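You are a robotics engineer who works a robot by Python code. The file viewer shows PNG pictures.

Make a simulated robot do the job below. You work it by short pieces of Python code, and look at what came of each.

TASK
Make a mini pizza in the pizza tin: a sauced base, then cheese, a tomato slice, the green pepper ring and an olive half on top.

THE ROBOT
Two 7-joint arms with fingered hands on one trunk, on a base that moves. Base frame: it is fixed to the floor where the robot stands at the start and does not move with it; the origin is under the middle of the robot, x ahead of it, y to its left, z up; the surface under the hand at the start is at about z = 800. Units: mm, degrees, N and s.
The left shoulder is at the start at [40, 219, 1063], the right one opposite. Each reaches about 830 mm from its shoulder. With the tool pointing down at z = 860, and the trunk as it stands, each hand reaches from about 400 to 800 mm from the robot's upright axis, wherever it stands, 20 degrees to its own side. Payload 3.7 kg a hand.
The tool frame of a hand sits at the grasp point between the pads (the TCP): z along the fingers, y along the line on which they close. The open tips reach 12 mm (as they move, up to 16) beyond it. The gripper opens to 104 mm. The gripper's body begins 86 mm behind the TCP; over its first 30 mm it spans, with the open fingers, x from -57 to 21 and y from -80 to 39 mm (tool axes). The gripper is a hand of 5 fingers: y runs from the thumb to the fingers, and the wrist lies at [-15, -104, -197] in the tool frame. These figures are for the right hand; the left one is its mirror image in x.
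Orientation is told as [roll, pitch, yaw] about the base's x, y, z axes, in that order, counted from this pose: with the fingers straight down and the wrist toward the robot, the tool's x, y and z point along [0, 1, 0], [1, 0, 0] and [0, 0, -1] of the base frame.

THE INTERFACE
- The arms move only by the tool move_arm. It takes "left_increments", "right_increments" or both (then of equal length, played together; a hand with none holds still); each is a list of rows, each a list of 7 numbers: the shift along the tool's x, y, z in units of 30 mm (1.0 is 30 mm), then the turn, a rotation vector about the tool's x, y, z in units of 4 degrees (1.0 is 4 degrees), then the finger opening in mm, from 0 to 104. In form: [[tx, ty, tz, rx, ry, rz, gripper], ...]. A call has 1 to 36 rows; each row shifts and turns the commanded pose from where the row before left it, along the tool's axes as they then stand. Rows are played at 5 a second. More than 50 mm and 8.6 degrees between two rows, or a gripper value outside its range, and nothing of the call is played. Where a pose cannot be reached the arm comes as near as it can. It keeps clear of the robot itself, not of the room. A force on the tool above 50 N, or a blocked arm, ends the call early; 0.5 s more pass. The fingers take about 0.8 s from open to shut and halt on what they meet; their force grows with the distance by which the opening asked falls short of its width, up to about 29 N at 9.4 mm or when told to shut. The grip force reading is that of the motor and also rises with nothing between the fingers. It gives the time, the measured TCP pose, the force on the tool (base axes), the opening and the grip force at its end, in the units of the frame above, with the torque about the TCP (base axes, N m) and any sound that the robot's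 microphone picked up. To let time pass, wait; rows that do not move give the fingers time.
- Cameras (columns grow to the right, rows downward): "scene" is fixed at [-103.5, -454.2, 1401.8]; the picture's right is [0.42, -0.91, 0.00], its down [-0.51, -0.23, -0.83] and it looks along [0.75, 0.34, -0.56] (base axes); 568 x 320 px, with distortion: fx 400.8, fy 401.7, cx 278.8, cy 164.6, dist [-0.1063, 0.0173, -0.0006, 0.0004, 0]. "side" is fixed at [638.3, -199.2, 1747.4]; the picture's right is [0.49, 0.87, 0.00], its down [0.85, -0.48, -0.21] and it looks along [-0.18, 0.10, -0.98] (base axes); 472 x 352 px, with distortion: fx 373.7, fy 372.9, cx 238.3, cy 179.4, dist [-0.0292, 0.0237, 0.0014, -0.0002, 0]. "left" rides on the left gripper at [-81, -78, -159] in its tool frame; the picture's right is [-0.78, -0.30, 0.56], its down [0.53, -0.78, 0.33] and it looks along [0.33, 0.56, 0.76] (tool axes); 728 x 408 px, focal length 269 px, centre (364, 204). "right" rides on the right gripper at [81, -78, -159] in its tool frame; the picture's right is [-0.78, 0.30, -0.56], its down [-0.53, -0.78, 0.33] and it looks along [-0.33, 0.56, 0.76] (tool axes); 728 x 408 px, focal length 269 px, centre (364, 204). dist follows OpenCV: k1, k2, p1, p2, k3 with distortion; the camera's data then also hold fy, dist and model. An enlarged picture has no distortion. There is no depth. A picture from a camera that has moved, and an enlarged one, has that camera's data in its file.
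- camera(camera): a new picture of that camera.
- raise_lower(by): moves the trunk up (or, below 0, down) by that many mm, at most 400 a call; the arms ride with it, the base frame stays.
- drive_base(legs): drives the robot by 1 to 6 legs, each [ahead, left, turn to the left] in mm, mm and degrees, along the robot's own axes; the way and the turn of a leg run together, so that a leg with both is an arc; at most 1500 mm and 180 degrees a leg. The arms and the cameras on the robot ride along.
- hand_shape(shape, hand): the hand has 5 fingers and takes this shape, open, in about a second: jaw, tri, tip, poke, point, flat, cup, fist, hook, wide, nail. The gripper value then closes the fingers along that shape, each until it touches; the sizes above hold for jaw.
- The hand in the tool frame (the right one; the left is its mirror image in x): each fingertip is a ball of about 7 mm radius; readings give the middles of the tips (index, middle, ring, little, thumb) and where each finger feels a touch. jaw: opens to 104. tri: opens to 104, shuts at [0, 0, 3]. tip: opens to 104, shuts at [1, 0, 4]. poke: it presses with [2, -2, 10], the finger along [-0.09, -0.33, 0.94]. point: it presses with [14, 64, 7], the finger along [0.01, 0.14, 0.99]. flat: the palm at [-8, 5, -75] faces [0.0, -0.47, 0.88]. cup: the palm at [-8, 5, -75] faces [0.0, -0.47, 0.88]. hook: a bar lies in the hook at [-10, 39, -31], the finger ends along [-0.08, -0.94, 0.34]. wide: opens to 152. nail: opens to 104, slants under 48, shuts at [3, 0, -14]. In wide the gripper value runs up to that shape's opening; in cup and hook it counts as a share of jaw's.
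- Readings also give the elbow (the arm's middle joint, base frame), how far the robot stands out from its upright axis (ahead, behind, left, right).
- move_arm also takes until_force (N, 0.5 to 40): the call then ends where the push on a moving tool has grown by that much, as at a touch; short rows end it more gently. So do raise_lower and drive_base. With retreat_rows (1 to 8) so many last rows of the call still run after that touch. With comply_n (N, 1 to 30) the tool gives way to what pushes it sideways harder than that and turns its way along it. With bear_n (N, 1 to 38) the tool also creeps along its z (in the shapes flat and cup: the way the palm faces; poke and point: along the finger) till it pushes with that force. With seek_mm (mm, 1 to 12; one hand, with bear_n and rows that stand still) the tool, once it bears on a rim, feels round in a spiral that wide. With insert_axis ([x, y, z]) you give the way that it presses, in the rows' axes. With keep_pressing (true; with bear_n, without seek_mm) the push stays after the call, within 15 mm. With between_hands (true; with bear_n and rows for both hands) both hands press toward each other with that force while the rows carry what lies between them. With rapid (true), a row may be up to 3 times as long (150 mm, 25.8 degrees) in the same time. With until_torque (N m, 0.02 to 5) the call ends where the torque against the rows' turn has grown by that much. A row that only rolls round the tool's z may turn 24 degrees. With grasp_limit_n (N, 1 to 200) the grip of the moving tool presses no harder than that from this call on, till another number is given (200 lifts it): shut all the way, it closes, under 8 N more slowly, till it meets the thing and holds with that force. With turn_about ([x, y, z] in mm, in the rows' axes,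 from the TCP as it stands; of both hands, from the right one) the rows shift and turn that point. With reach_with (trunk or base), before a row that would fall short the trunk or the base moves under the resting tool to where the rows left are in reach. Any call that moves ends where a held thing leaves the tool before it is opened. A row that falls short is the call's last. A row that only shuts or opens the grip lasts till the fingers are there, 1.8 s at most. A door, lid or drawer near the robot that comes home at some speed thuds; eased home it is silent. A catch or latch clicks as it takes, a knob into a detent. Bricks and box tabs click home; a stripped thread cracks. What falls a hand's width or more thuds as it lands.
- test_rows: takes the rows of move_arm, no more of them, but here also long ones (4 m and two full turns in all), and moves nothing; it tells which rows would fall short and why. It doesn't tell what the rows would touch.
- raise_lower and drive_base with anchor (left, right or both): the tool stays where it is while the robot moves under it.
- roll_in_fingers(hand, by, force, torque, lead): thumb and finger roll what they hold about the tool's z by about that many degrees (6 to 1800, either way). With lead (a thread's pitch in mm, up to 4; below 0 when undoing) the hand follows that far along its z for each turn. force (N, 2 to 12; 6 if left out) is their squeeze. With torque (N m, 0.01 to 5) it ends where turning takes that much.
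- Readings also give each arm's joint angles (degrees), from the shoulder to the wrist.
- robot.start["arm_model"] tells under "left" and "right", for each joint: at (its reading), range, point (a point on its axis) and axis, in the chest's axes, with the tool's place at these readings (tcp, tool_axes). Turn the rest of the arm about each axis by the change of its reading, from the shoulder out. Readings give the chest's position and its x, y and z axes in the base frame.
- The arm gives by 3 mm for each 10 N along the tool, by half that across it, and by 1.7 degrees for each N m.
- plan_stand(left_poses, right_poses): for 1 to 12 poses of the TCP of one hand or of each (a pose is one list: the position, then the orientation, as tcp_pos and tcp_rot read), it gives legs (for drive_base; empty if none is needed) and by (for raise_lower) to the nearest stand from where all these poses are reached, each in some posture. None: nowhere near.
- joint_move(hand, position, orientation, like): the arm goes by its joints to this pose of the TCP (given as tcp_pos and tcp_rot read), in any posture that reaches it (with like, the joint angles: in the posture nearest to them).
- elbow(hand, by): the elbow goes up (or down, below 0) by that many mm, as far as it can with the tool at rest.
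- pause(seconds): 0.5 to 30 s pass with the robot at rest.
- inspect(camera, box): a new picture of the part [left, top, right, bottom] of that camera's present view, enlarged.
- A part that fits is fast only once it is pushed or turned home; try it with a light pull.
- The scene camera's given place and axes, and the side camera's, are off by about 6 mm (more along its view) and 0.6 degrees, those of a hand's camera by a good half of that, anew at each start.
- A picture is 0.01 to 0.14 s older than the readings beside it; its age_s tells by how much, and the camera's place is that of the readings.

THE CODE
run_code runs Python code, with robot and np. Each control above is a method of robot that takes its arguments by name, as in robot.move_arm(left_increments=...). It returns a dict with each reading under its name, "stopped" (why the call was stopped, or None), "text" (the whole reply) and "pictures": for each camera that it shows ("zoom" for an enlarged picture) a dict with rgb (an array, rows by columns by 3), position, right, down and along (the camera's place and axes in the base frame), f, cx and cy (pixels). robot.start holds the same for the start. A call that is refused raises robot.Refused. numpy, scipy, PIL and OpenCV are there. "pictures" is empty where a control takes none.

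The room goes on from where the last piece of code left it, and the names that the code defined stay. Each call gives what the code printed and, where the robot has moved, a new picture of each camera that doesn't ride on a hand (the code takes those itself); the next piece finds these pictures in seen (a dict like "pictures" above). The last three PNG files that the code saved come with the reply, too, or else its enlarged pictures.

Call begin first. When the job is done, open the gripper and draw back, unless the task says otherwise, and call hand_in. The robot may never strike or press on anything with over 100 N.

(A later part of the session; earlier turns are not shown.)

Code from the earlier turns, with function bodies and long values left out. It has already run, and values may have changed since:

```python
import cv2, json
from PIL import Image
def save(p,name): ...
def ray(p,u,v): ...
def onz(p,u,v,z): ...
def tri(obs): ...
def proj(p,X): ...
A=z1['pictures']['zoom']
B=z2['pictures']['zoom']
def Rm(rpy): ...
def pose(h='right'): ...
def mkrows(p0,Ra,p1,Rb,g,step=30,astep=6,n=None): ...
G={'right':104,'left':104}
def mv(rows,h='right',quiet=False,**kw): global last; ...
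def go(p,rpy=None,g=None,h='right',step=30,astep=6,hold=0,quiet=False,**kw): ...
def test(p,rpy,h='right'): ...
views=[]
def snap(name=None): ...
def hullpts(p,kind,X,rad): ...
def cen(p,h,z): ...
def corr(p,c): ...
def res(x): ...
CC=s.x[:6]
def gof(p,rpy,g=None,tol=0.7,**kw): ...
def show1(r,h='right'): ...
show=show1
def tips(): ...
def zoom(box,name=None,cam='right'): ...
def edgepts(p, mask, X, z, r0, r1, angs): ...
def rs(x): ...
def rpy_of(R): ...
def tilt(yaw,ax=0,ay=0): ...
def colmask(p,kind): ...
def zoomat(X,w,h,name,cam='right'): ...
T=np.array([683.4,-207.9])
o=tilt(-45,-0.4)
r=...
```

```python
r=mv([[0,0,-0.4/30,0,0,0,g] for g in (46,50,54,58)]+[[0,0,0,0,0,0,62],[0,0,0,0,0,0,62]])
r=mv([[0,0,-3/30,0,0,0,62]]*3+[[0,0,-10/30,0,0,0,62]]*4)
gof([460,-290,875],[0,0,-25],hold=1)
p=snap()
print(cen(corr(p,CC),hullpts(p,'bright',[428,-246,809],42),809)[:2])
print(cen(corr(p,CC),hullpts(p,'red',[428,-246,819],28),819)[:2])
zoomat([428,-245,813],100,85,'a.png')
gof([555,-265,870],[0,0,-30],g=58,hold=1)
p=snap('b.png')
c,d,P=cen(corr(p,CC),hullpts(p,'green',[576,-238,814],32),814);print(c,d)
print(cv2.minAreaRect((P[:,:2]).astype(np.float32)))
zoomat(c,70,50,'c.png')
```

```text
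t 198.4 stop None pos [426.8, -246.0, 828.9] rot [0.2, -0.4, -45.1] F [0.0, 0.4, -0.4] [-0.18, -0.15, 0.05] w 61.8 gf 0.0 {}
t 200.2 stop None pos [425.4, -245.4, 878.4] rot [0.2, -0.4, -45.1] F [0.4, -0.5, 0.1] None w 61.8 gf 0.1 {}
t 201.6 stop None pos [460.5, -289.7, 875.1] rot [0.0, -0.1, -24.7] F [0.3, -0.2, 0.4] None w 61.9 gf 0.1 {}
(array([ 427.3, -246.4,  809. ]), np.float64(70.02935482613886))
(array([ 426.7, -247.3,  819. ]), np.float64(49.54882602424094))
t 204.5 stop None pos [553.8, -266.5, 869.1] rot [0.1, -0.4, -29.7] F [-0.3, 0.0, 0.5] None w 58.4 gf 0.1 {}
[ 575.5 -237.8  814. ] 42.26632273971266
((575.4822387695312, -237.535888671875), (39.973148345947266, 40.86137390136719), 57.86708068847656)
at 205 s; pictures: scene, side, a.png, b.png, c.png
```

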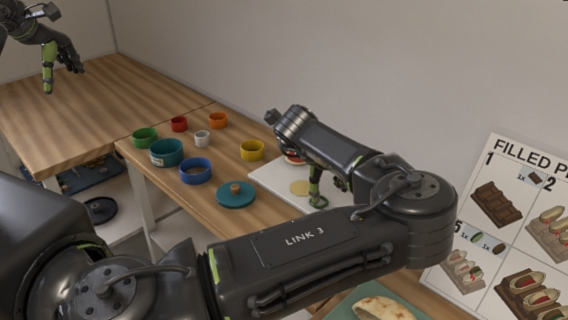

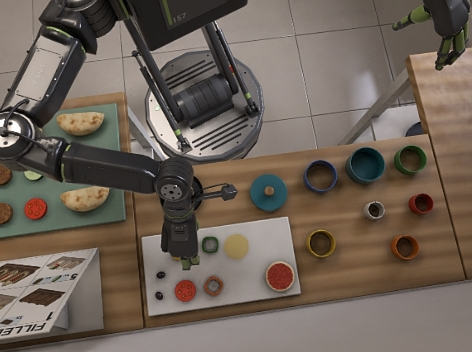

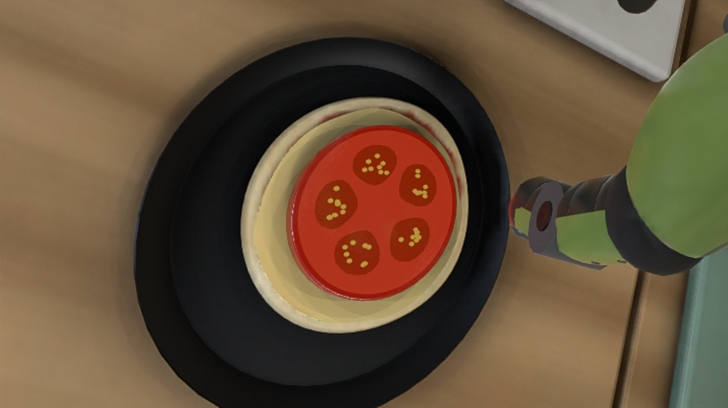

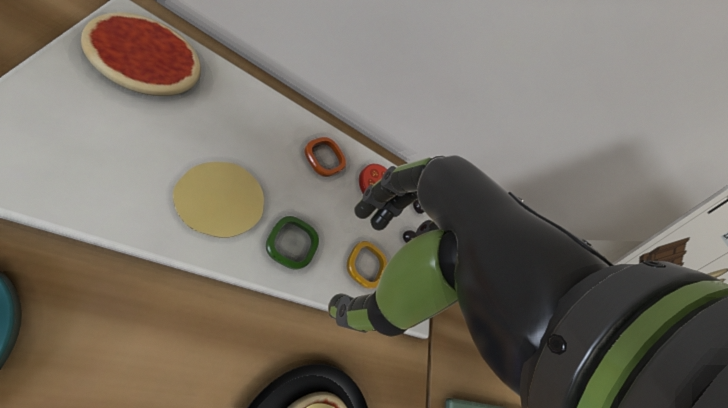

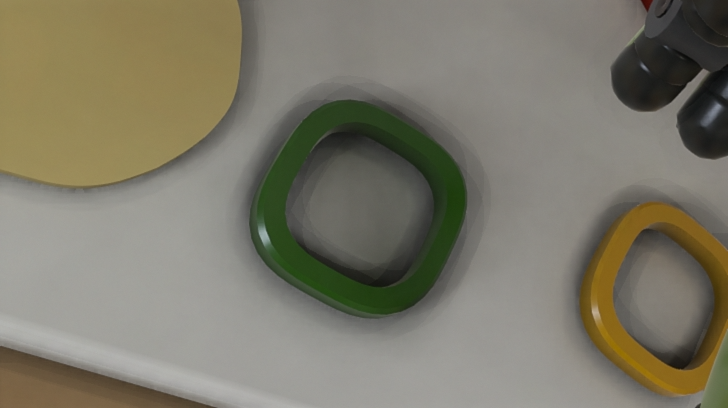

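```python
o=tilt(-32,-0.3)
T=np.array([575.7,-237.8])
gof([*T,850],o,g=54,step=15)
go([*T,831],o,step=5)
r=go([*T,817],o,step=1.2,until_force=2)
zoom([290,185,420,330],'a.png')
print(pose()[0][:2]-T)
```

```text
t 207.2 stop None pos [577.7, -237.6, 852.9] rot [0.2, -0.3, -32.0] F [-0.7, 0.1, 0.1] None w 54.2 gf 0.1 {}
t 208.6 stop None pos [573.8, -238.6, 827.7] rot [0.2, -0.3, -31.9] F [0.3, -0.2, 0.1] None w 54.2 gf 0.0 {}
t 210.3 stop stopped in row 6 (right hand): the force on the tool changed by as much as was asked; the commanded pose now lies on the row's line, as far along as the tool got pos [576.6, -237.4, 823.7] rot [0.2, -0.2, -31.9] F [0.0, 0.4, 0.8] None w 54.2 gf 0.1 {'right_touch': [None, None, None, None, [3.7, -38.4, 11.9]]}
[0.9 0.4]
at 210 s; pictures: scene, side, a.png
```

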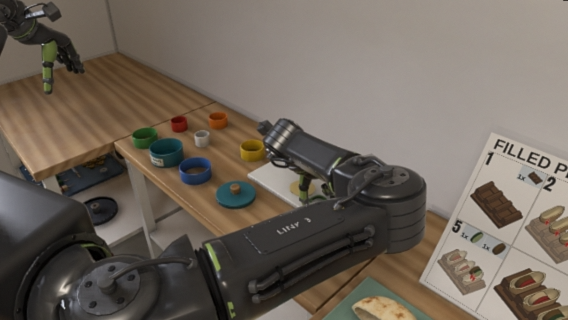

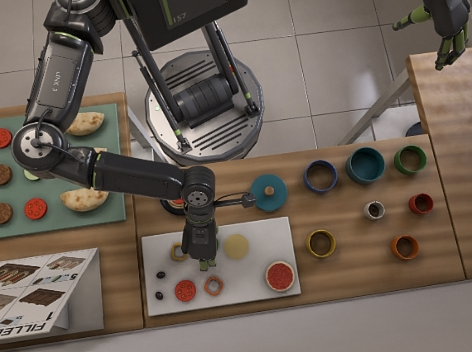

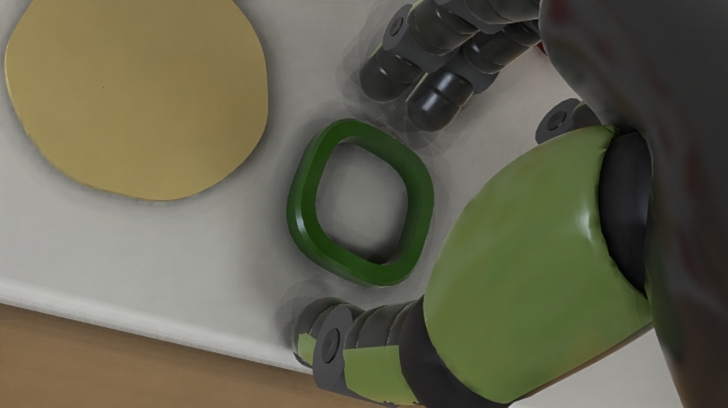

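```python
r=mv([[0,0,0,0,0,0,g] for g in (50,46,42,38,34,30,30,30)],grasp_limit_n=4)
print(r['right_fingertips'])
zoom([290,185,420,330],'a.png')
r=mv([[0,0,-3/30,0,0,0,30]]*6+[[0,0,0,0,0,0,30]]*2)
print(r['right_fingertips'])
zoom([290,185,420,330],'b.png')
```

```text
t 212.6 stop None pos [576.7, -237.4, 823.9] rot [0.2, -0.3, -31.9] F [-0.4, 1.0, 0.0] [0.14, 0.07, 0.42] w 37.6 gf 4.0 {'right_touch': [[5.8, 21.2, 5.4], [-6.8, 20.4, 5.0], None, None, [0.2, -18.3, 4.6]]}
[[8.6, 26.7, 4.2], [-8.9, 25.9, 3.3], [-25.1, -6.5, -62.5], [-37.1, -7.2, -68.4], [0.1, -23.8, 2.8]]
t 214.2 stop None pos [576.7, -237.6, 843.2] rot [-0.4, -0.5, -32.0] F [-0.2, -0.5, -0.3] [0.2, -0.7, -0.31] w 37.7 gf 3.7 {'right_touch': [[6.2, 21.2, 5.3], [-6.8, 20.3, 5.0], None, None, [0.4, -18.3, 5.8]]}
[[8.6, 26.7, 4.2], [-8.9, 25.9, 3.3], [-25.1, -6.5, -62.5], [-37.1, -7.2, -68.4], [0.1, -23.8, 2.8]]
at 214 s; pictures: scene, side, a.png, b.png
```

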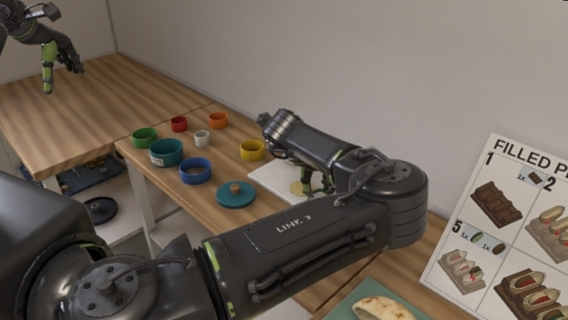

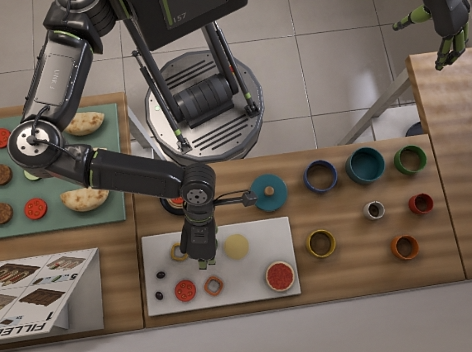

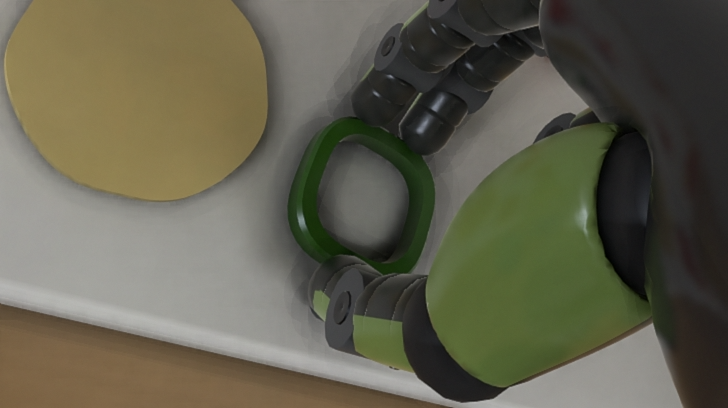

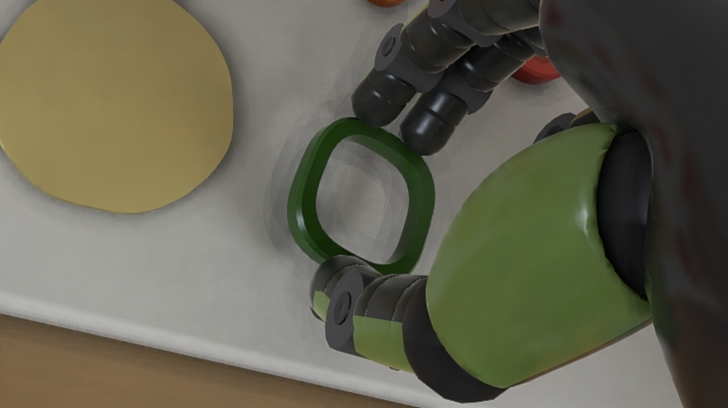

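```python
o=tilt(-40,-0.3)
T=np.array([426.5,-245.7])
go([576.7,-237.6,865],None,step=6)
r=go([*T,865],o,step=14,astep=2)
r=go([*T,845],o,step=4,hold=1)
if not r['stopped']:
    r=go([*T,828],o,step=1.0,until_force=1.5)
print(tips())
p=snap();z=zoom([290,185,420,330],'b.png')
```

```text
t 215.4 stop None pos [574.7, -235.3, 864.3] rot [-0.3, -0.5, -32.0] F [-0.2, -0.5, 0.5] None w 37.7 gf 4.1 {'right_touch': [[6.5, 21.7, 5.4], [-7.1, 20.7, 5.1], None, None, [0.5, -19.5, 5.7]]}
t 218.0 stop None pos [428.2, -247.6, 865.1] rot [0.0, -0.2, -40.1] F [-0.4, 0.2, -0.7] None w 37.7 gf 4.4 {'right_touch': [[6.0, 20.9, 4.9], [-6.8, 20.9, 5.4], None, None, [-0.5, -19.5, 6.9]]}
t 219.7 stop None pos [424.7, -243.8, 845.3] rot [-0.1, -0.1, -40.1] F [0.4, 0.6, 0.7] None w 37.7 gf 4.3 {'right_touch': [[5.7, 20.5, 5.0], [-7.0, 20.5, 5.1], None, None, [-0.2, -18.7, 6.4]]}
t 222.6 stop stopped in row 12 (right hand): the force on the tool changed by as much as was asked; the commanded pose now lies on the row's line, as far along as the tool got pos [426.9, -247.1, 836.1] rot [-0.1, -0.1, -40.1] F [-1.8, 0.2, 1.2] None w 37.8 gf 4.1 {'right_touch': [[6.1, 20.6, 4.9], [-6.7, 21.1, 4.7], None, None, [-0.3, -19.0, 5.2]]}
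[[ 452.4 -258.   833. ]
 [ 441.  -270.6  832.9]
 [ 405.7 -262.   898.6]
 [ 397.5 -270.7  904.6]
 [ 406.9 -231.3  833. ]]
at 223 s; pictures: scene, side, b.png
```

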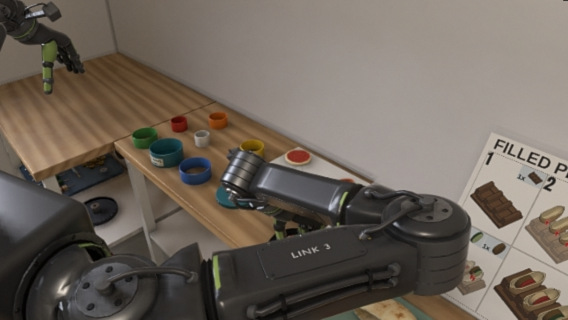

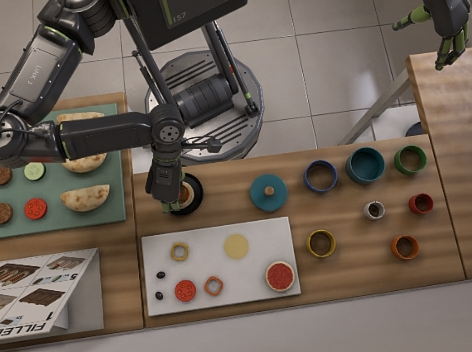

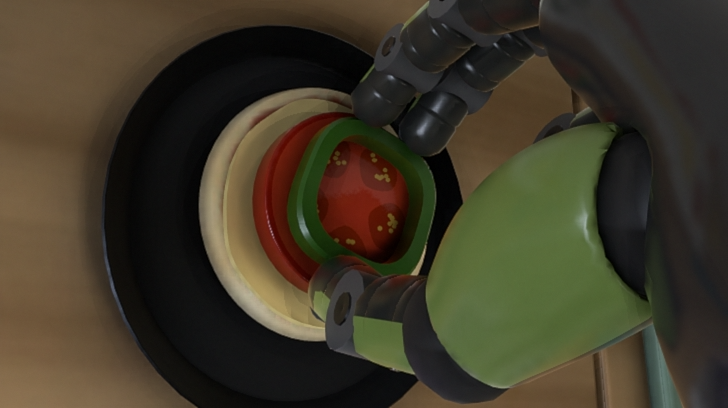

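```python
r=mv([[0,0,-0.4/30,0,0,0,g] for g in (39,43,47,51)]+[[0,0,0,0,0,0,55],[0,0,0,0,0,0,55]])
r=mv([[0,0,-3/30,0,0,0,55]]*3+[[0,0,-10/30,0,0,0,55]]*3)
gof([460,-290,880],[0,0,-25],hold=1)
p=snap();pz1=p
print(cen(corr(p,CC),hullpts(p,'bright',[428,-246,809],42),809)[:2])
print(cen(corr(p,CC),hullpts(p,'red',[428,-246,819],28),819)[:2])
print(cen(corr(p,CC),hullpts(p,'green',[428,-246,826],28),826.5)[:2])
zoomat([428,-245,818],100,85,'a.png')
r=robot.hand_shape(shape='tip',hand='right');last=r;G['right']=104
gof([560,-410,880],[0,0,-25],g=40,hold=1)
p=snap('b.png')
zo1=zoomat([598,-386,816],70,50,'c.png')
```

```text
t 224.7 stop None pos [425.9, -246.7, 836.8] rot [-0.1, -0.1, -40.1] F [-0.3, 0.6, 0.5] [0.17, 0.27, -0.04] w 54.3 gf 0.1 {}
t 226.3 stop None pos [426.8, -246.4, 877.6] rot [-0.1, -0.2, -40.1] F [-0.3, 0.8, -0.1] None w 54.3 gf 0.1 {}
t 229.0 stop None pos [461.2, -289.6, 880.9] rot [-0.2, -0.2, -25.4] F [0.5, 0.0, -0.6] None w 54.3 gf 0.0 {}
(array([ 428.5, -244.6,  809. ]), np.float64(69.61436802489753))
(array([ 427.3, -250.2,  819. ]), np.float64(28.52839106891107))
(array([ 426.7, -248.3,  826.5]), np.float64(41.76183690221428))
t 233.4 stop None pos [561.4, -409.3, 881.2] rot [0.0, 0.1, -24.9] F [0.4, 0.5, 0.2] None w 40.8 gf 0.2 {}
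at 233 s; pictures: scene, side, a.png, b.png, c.png
```

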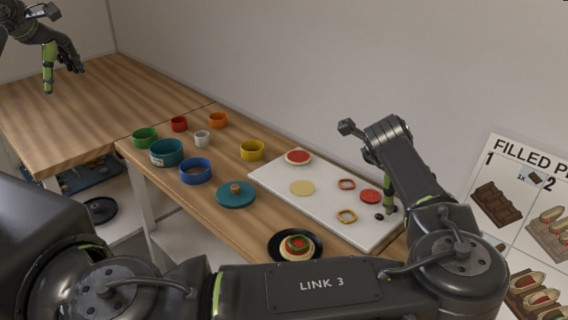

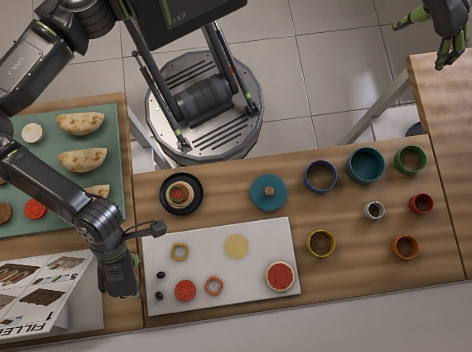

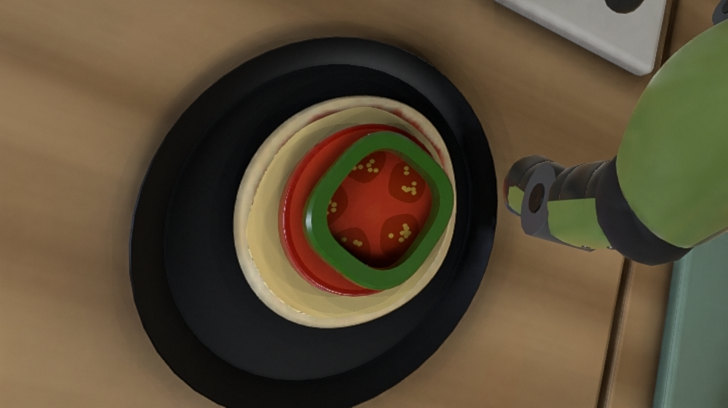

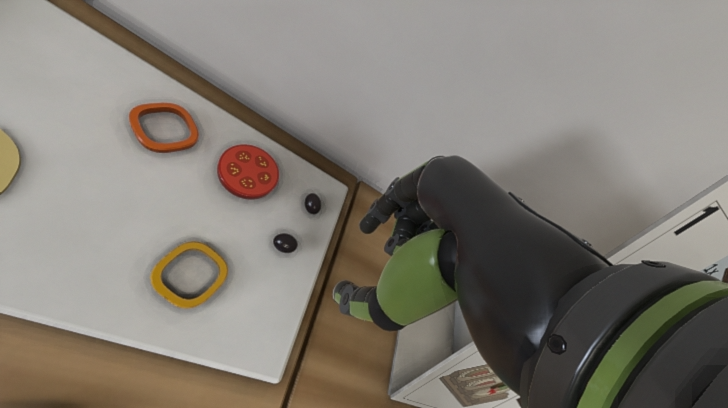

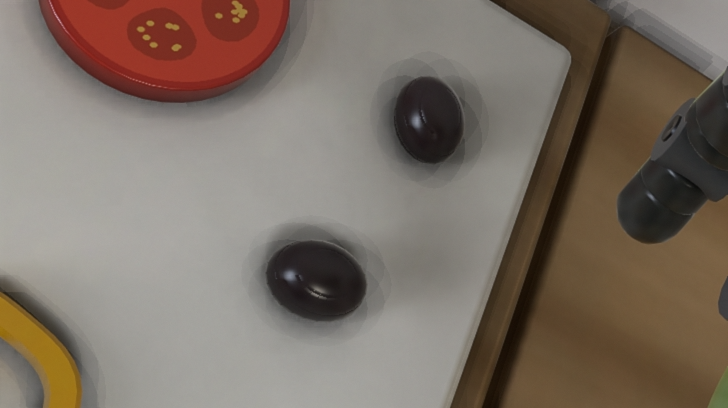

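```python
zc_=corr(zo1,np.zeros(6))
# correct the zoom camera with the same mount correction as the hand camera
def corrz(z,p):
    q=corr(p,CC);Ra=np.array([p['right'],p['down'],p['along']]).T;Rb=np.array([q['right'],q['down'],q['along']]).T
    D=Rb@Ra.T;o=dict(z);o['position']=q['position']
    for k in('right','down','along'): o[k]=D@z[k]
    return o
zz=corrz(zo1,views[-1])
h=hullpts(zz,'dark',[579.5,-375,815],15)
c,d,P=cen(zz,h,815);print(c,d,cv2.fitEllipse(P[:,:2].astype(np.float32)))
S0=robot.start['pictures'];S1=seen
a=S0['side']['rgb'][230:352,0:150];b=robot.camera(camera='side')['pictures']['side']['rgb'][230:352,0:150]
Image.fromarray(np.hstack([a,b])).resize((1200,488),Image.LANCZOS).save('a.png')
print('card corners',tri([(S0['side'],97,249),(S0['scene'],421,281)]),tri([(S0['side'],53,328),(S0['scene'],492,133)]))
zoom([365,195,410,230],'b.png','scene')
```

```text
[ 580.4 -376.6  815. ] 18.933149534632474 ((580.4507446289062, -376.5928039550781), (16.849407196044922, 21.42711639404297), 170.29953002929688)
card corners (array([ 446.5, -493.6,  809.4]), [0.7, 0.7]) (array([ 584.3, -541.2, 1065.6]), [4.4, 4.4])
at 233 s; pictures: a.png, b.png
```

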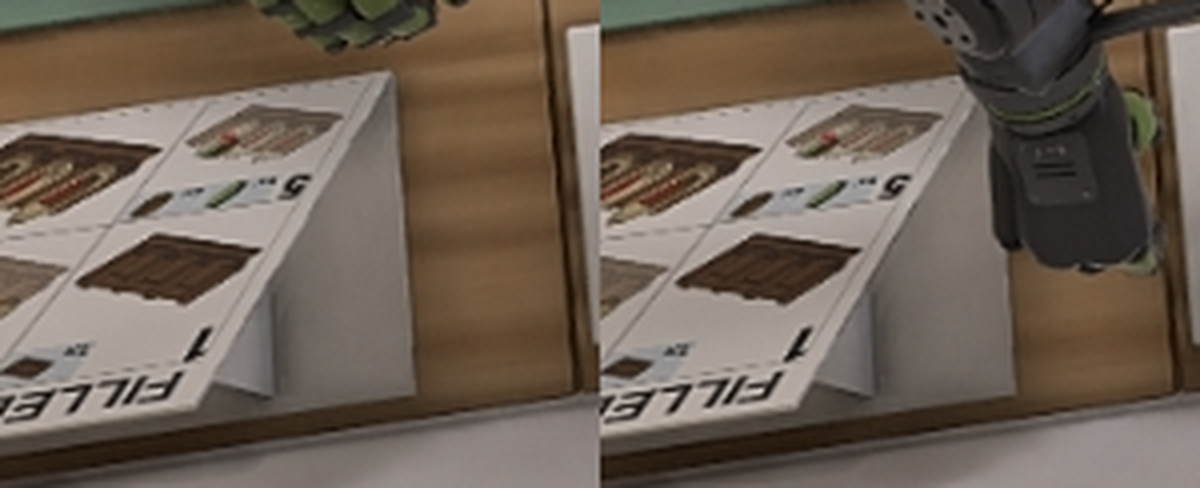

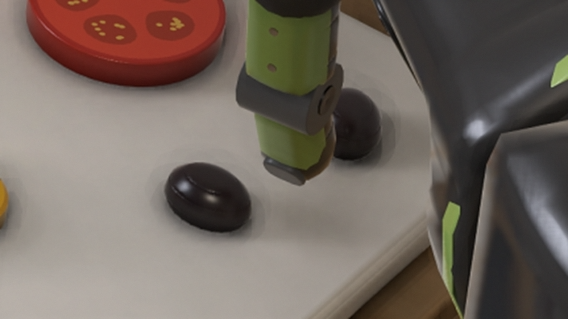

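```python
o=tilt(-10,0)
T=np.array([580.2,-376.2])
gof([*T,860],o,g=30,step=15)
gof([*T,838],o,g=30,step=6)
p=snap();z=zoom([305,200,405,310],'a.png')
zz=corrz(z,p);h=hullpts(zz,'dark',[*T,815],14)
c,d,P=cen(zz,h,815.5);print(c,d,cv2.fitEllipse(P[:,:2].astype(np.float32)))
print(last['right_fingertips'],tips(),last['right_elbow'])
```

```text
t 236.5 stop None pos [579.9, -374.9, 859.9] rot [0.0, -0.2, -9.9] F [-0.5, 0.2, 0.4] None w 32.1 gf 0.1 {}
t 239.9 stop None pos [578.7, -375.0, 839.3] rot [-0.1, -0.2, -9.7] F [-0.1, 0.1, 0.2] None w 32.1 gf 0.0 {}
[ 579.5 -376.6  815.5] 20.785471547616183 ((579.4586791992188, -376.6063232421875), (19.194669723510742, 22.85782241821289), 11.386062622070312)
[[0.7, 22.6, 3.4], [-8.5, -4.2, -46.8], [-24.8, -6.9, -54.5], [-37.2, -7.7, -61.3], [-0.8, -23.5, 3.2]] [[ 601.1 -378.1  836. ]
 [ 573.  -382.6  886.1]
 [ 567.5 -398.2  893.8]
 [ 564.6 -410.2  900.6]
 [ 555.4 -371.8  836. ]] [204.7, -488.3, 1076.7]
at 240 s; pictures: scene, side, a.png
```

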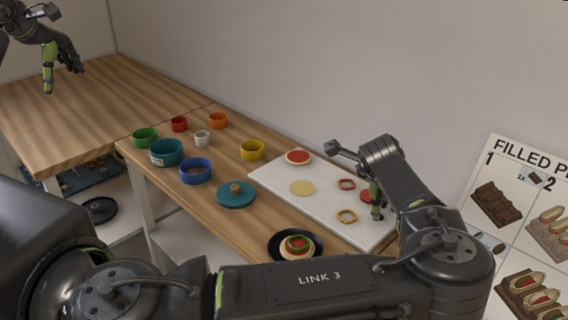

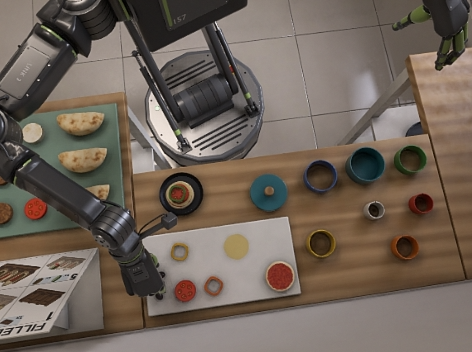

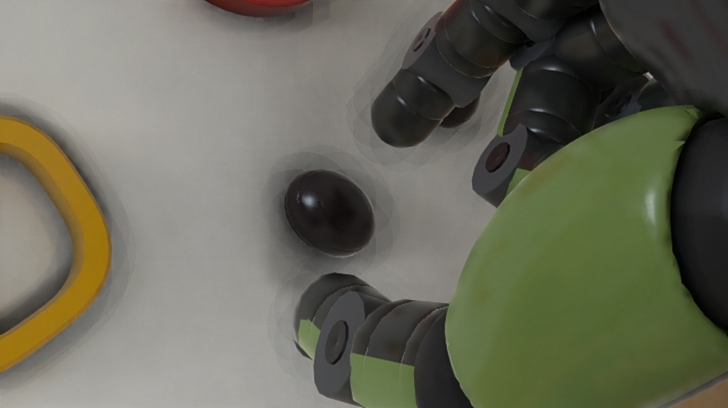

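```python
for z_ in (814,816): print(onz(zz,330,213,z_))
print(tri([(zz,330,213),(corrz(zo1,views[-2]),316.5,280)]))
T=np.array([580.0,-376.0])
go([*T,831],o,step=4)
r=go([*T,817],o,step=1.2,until_force=2)
p=snap();z=zoom([305,200,405,310],'a.png');zz=corrz(z,p)
print(tips())
```

```text
[ 580.6 -378.   814. ]
[ 579.9 -376.9  816. ]
(array([ 579.3, -375.6,  818.2]), [0.3, 0.3])
t 240.9 stop None pos [579.7, -376.9, 829.7] rot [0.1, 0.6, -10.2] F [-0.4, -0.4, -0.1] None w 32.1 gf 0.1 {}
t 242.8 stop stopped in row 7 (right hand): the force on the tool changed by as much as was asked; the commanded pose now lies on the row's line, as far along as the tool got pos [580.9, -375.5, 825.2] rot [-0.2, 0.1, -10.3] F [-0.4, 0.4, 1.5] None w 25.4 gf 4.0 {'right_touch': [None, None, None, None, [4.4, -21.0, 12.4]]}
[[ 597.7 -378.   822. ]
 [ 575.8 -382.7  875.1]
 [ 569.8 -399.5  884.1]
 [ 566.9 -408.3  889.5]
 [ 563.4 -372.   823.2]]
at 243 s; pictures: scene, side, a.png
```

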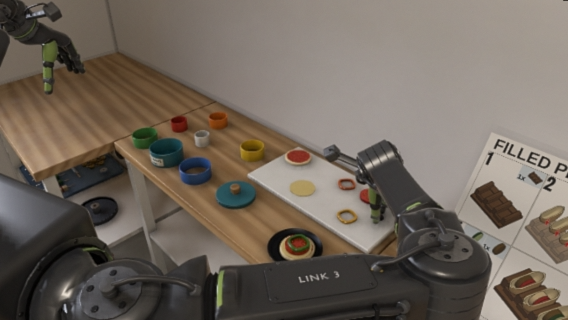

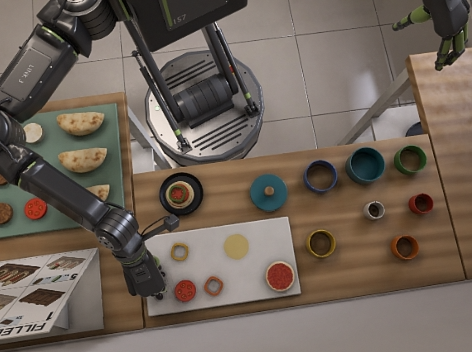

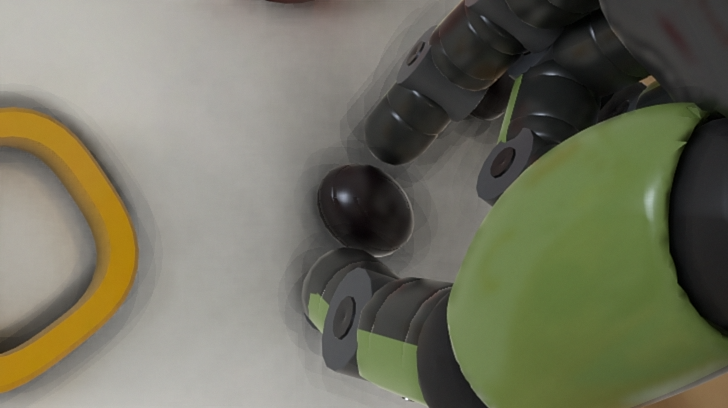

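```python
p0,R=pose();X=onz(zz,366,210,817);print(X,R.T@(X-p0))
r=mv([[0,0,0,0,0,0,g] for g in (22,18,14,10,7,7,7)],grasp_limit_n=4)
print(r['right_fingertips'])
zoom([305,200,405,310],'a.png')
r=mv([[0,0,-2/30,0,0,0,7]]*8+[[0,0,0,0,0,0,7]]*2)
print(r['right_fingertips'])
zoom([305,200,405,310],'b.png')
```

```text
[ 579.5 -376.4  817. ] [-1.1 -1.2  8.2]
t 244.7 stop None pos [580.9, -375.5, 825.1] rot [-0.2, 0.1, -10.3] F [0.1, 0.5, 0.3] [-0.15, -0.13, 0.26] w 18.3 gf 3.9 {'right_touch': [[1.1, 8.1, 5.1], None, None, None, [0.0, -7.2, 5.1]]}
[[1.1, 13.3, 2.8], [-8.2, -3.9, -54.8], [-25.8, -5.9, -62.2], [-36.0, -6.7, -67.5], [0.3, -14.2, 1.6]]
t 246.7 stop None pos [580.8, -375.5, 840.8] rot [-0.2, 0.1, -10.3] F [0.2, 0.3, 0.4] [-0.13, -0.19, 0.09] w 18.2 gf 4.2 {'right_touch': [[-0.2, 7.7, 5.3], None, None, None, [0.1, -7.1, 4.6]]}
[[1.1, 13.3, 2.8], [-8.2, -3.9, -54.8], [-25.8, -5.9, -62.2], [-36.0, -6.7, -67.5], [0.3, -14.2, 1.6]]
at 247 s; pictures: scene, side, a.png, b.png
```

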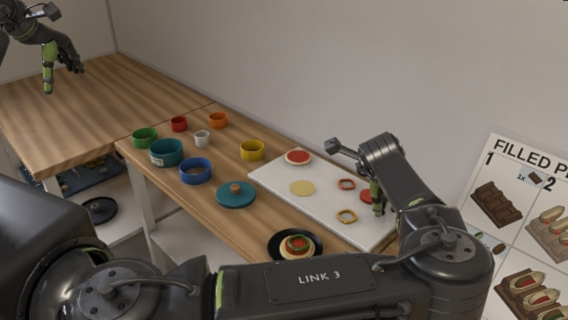

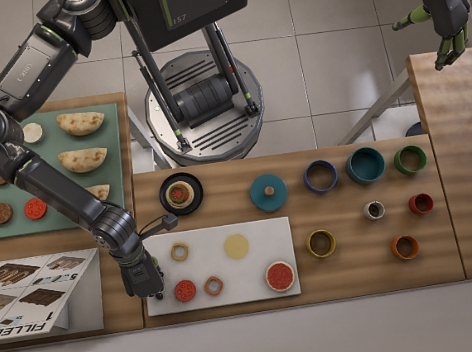

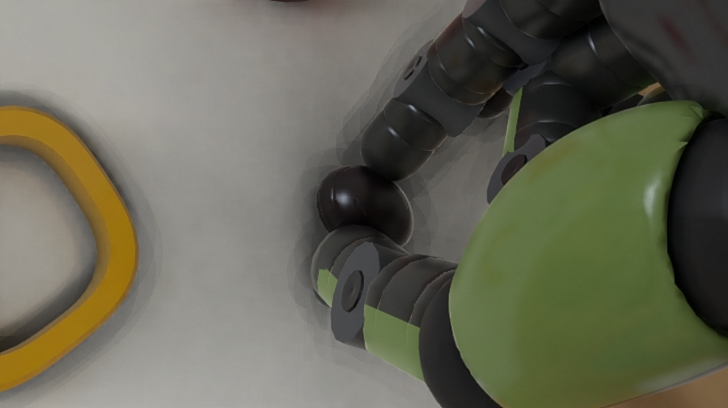

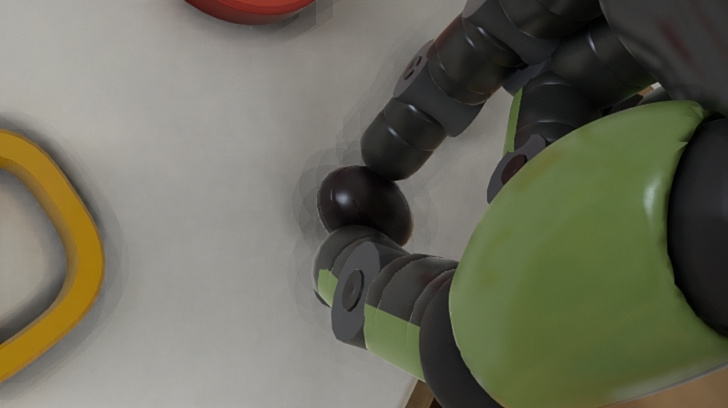

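```python
o=tilt(0,0)
T=np.array([427.0,-247.4])
go([580.8,-375.5,872],None,step=6)
test([*T,845],o)
r=go([*T,872],o,step=14,astep=2)
r=go([*T,856],o,step=4,hold=1)
p=snap();z=zoom([280,185,410,330],'a.png')
```

```text
t 249.0 stop None pos [582.3, -374.1, 869.3] rot [-0.2, 0.1, -10.3] F [-0.1, -0.3, -0.5] None w 18.2 gf 4.0 {'right_touch': [[0.4, 7.7, 4.8], None, None, None, [0.3, -7.1, 4.9]]}
every row is in reach
right fingertips at the last pose, as now bent (base frame): [[438.0, -249.0, 843.0], [421.0, -258.0, 901.0], [419.0, -275.0, 908.0], [418.0, -286.0, 913.0], [412.0, -250.0, 844.0]]
t 252.5 stop None pos [426.4, -249.9, 872.8] rot [0.0, 0.3, 0.1] F [-0.3, 0.0, -0.4] None w 18.2 gf 4.1 {'right_touch': [[-0.8, 8.7, 5.2], None, None, None, [0.9, -6.7, 5.3]]}
t 253.8 stop None pos [425.6, -246.6, 857.2] rot [0.3, -0.3, 0.2] F [0.6, -0.3, -0.5] None w 18.2 gf 4.2 {'right_touch': [[-0.3, 7.6, 4.6], None, None, None, [0.1, -7.0, 4.4]]}
at 254 s; pictures: scene, side, a.png
```

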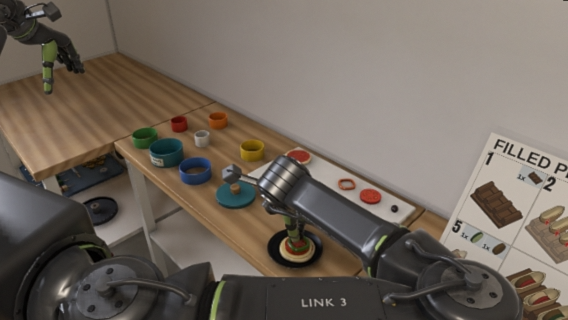

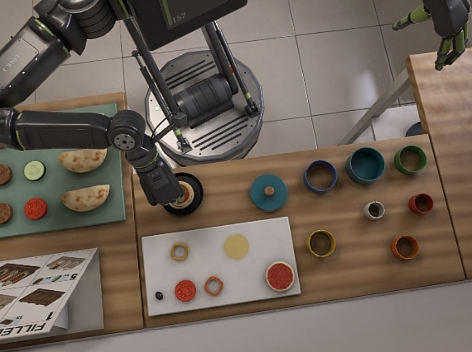

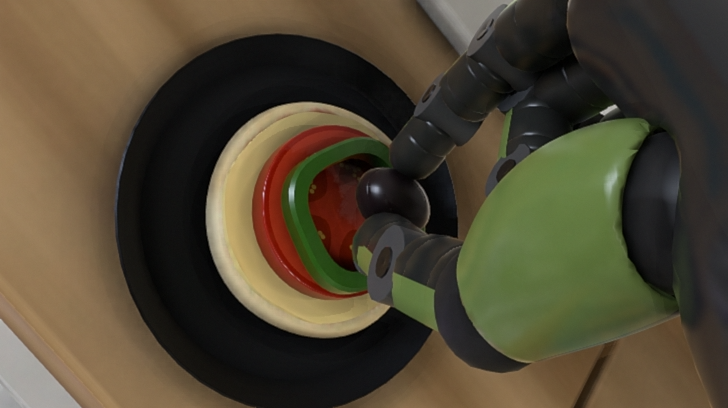

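```python
zz=corrz(z,p)
for uv in [(297,196),(380,141),(350,291)]: print(onz(zz,*uv,829.5))
r=go([*T,848],o,step=3,until_force=1.5)
if not r['stopped']:
    r=go([*T,834],o,step=0.8,until_force=1.2)
print(tips())
p=snap();z=zoom([295,195,410,320],'a.png')
zoom([275,222,320,262],'b.png','scene')
```

```text
[ 418.3 -229.9  829.5]
[ 445.7 -246.7  829.5]
[ 402.6 -254.   829.5]
t 254.9 stop None pos [425.6, -248.2, 848.0] rot [-0.2, -0.3, 0.3] F [0.5, 0.4, 0.0] None w 18.2 gf 4.1 {'right_touch': [[-0.5, 7.0, 5.3], None, None, None, [0.3, -7.0, 5.1]]}
t 257.4 stop stopped in row 10 (right hand): the force on the tool changed by as much as was asked; the commanded pose now lies on the row's line, as far along as the tool got pos [428.1, -248.0, 840.5] rot [-0.5, 0.2, 0.2] F [0.5, -0.7, 0.1] None w 17.6 gf 3.6 {}
[[ 438.9 -246.4  838.1]
 [ 424.4 -255.7  895.4]
 [ 422.5 -273.3  902.9]
 [ 421.8 -283.4  908.3]
 [ 417.9 -246.8  839.7]]
at 257 s; pictures: scene, side, a.png, b.png
```

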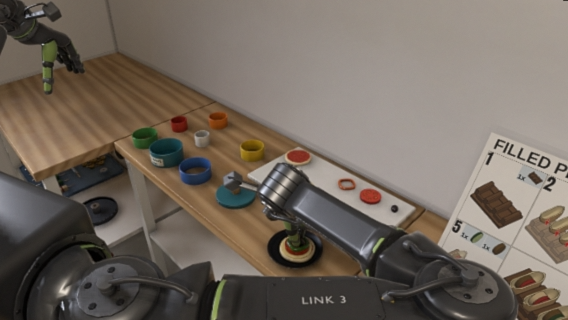

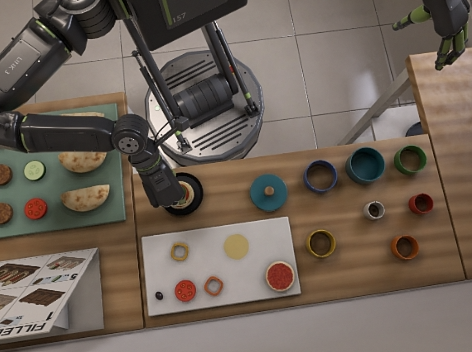

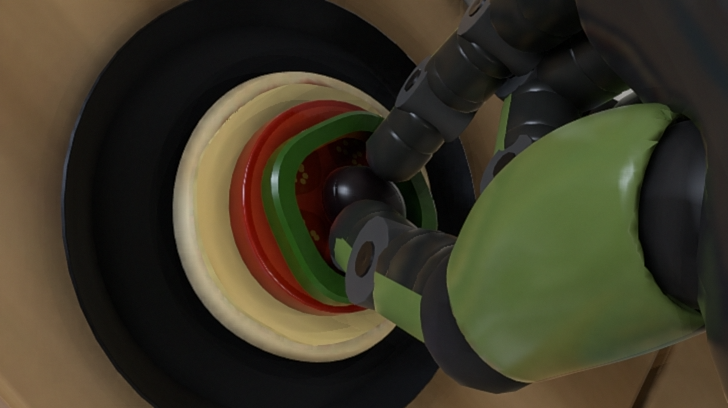

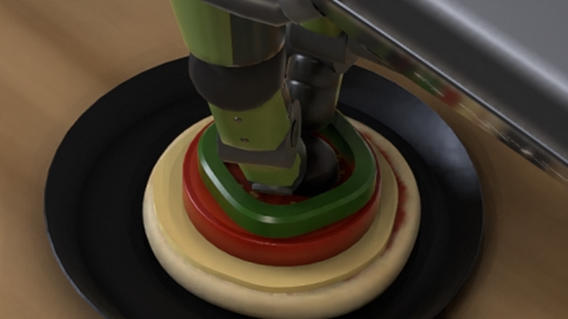

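```python
r=mv([[0,0,-1.0/30,0,0,0,12],[0,0,-1.5/30,0,0,0,16],[0,0,-1.5/30,0,0,0,19],[0,0,-2/30,0,0,0,22],[0,0,-3/30,0,0,0,26],[0,0,-4/30,0,0,0,30],[0,0,-8/30,0,0,0,34],[0,0,-12/30,0,0,0,40],[0,0,-12/30,0,0,0,40]])
gof([470,-300,890],[0,0,-20],hold=1)
p=snap()
zoomat([428,-246,820],85,70,'a.png')
zoom([270,218,325,268],'b.png','scene')
zoom([150,165,215,225],'c.png','side')
```

```text
t 259.7 stop None pos [426.6, -248.4, 885.5] rot [-0.4, 0.2, 0.2] F [0.7, -0.3, 0.7] None w 37.0 gf 0.0 {}
t 262.9 stop None pos [468.6, -300.5, 889.5] rot [0.3, -0.2, -20.1] F [-0.5, -0.6, 0.1] None w 37.0 gf 0.1 {}
at 263 s; pictures: scene, side, a.png, b.png, c.png
```

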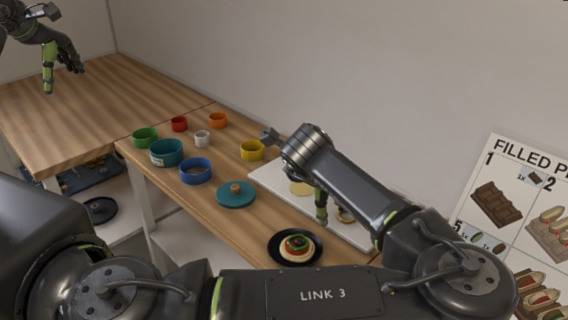

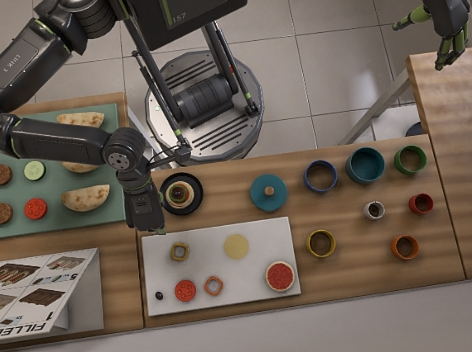

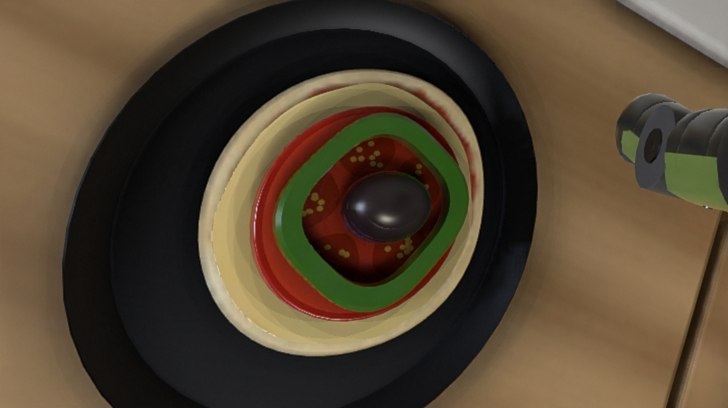

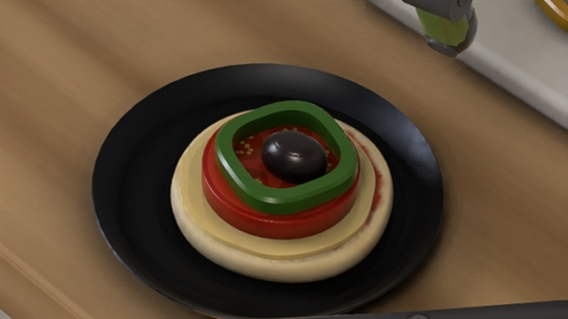

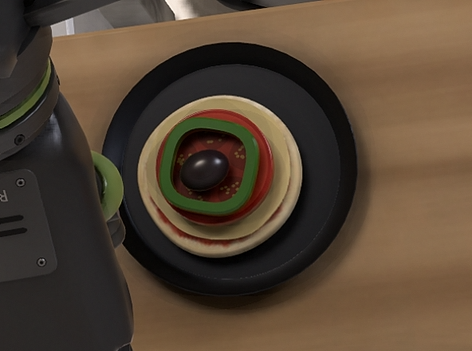

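```python
go([460,-310,980],[0,0,-10],g=104)
go([420,-370,1071],[0,0,0],g=104,hold=2)
last=robot.hand_shape(shape='jaw',hand='right')
last=robot.pause(seconds=4);show(last)
f1=robot.inspect(camera='side',box=[130,165,320,325])['pictures']['zoom']
f2=robot.inspect(camera='scene',box=[235,135,425,275])['pictures']['zoom']
Image.fromarray(np.hstack([A['rgb'],f1['rgb']])).save('a.png')
Image.fromarray(np.hstack([B['rgb'],f2['rgb']])).save('b.png')
zoom([265,218,330,270],'c.png','scene')
```

```text
t 264.2 stop None pos [463.2, -308.9, 980.2] rot [-0.4, 0.1, -10.4] F [-0.5, 0.6, -0.7] None w 101.3 gf 0.0 {}
t 265.5 stop None pos [418.0, -369.8, 1070.5] rot [0.4, -0.3, 0.1] F [-0.1, -0.4, 0.7] [0.31, -0.49, 0.28] w 101.4 gf 0.0 {}
t 270.4 stop None pos [418.1, -369.8, 1070.2] rot [0.4, -0.2, 0.0] F [0.0, -0.6, -0.3] [0.02, -0.1, 0.0] w 97.9 gf 0.1 {}
at 272 s; pictures: scene, side, a.png, b.png, c.png
```

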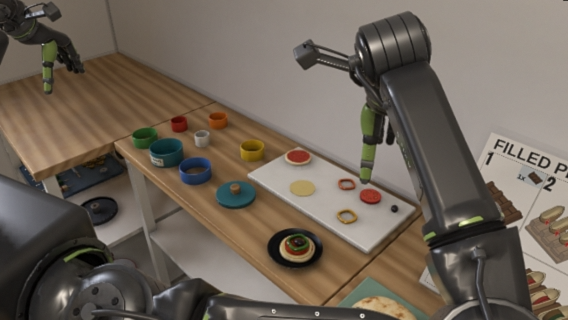

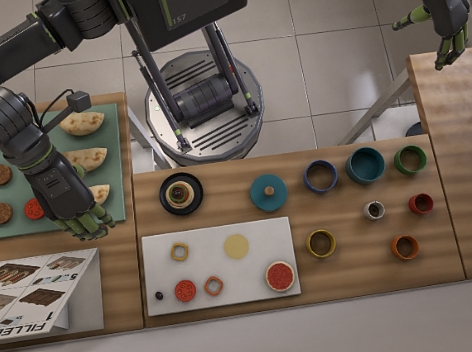

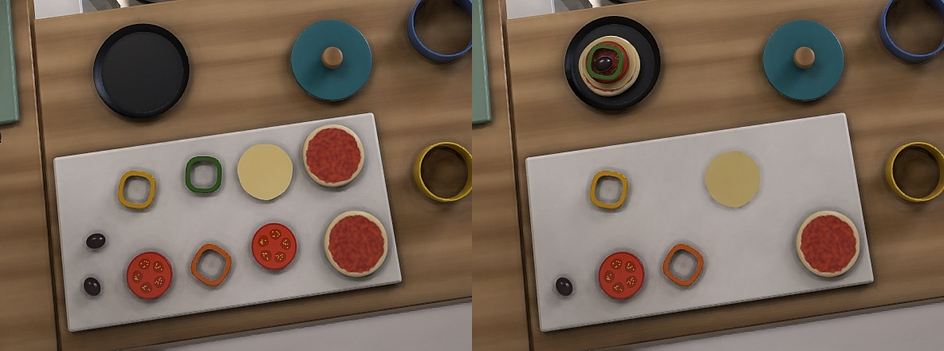

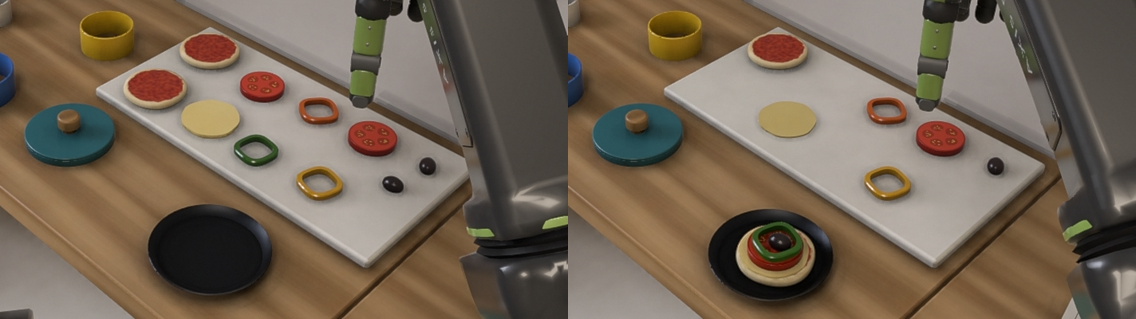

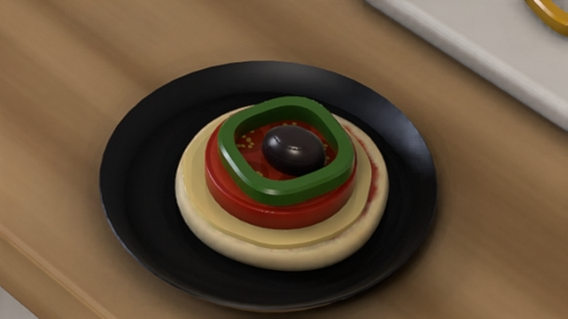

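Request:
hand_in()

```text
Handed in.
```

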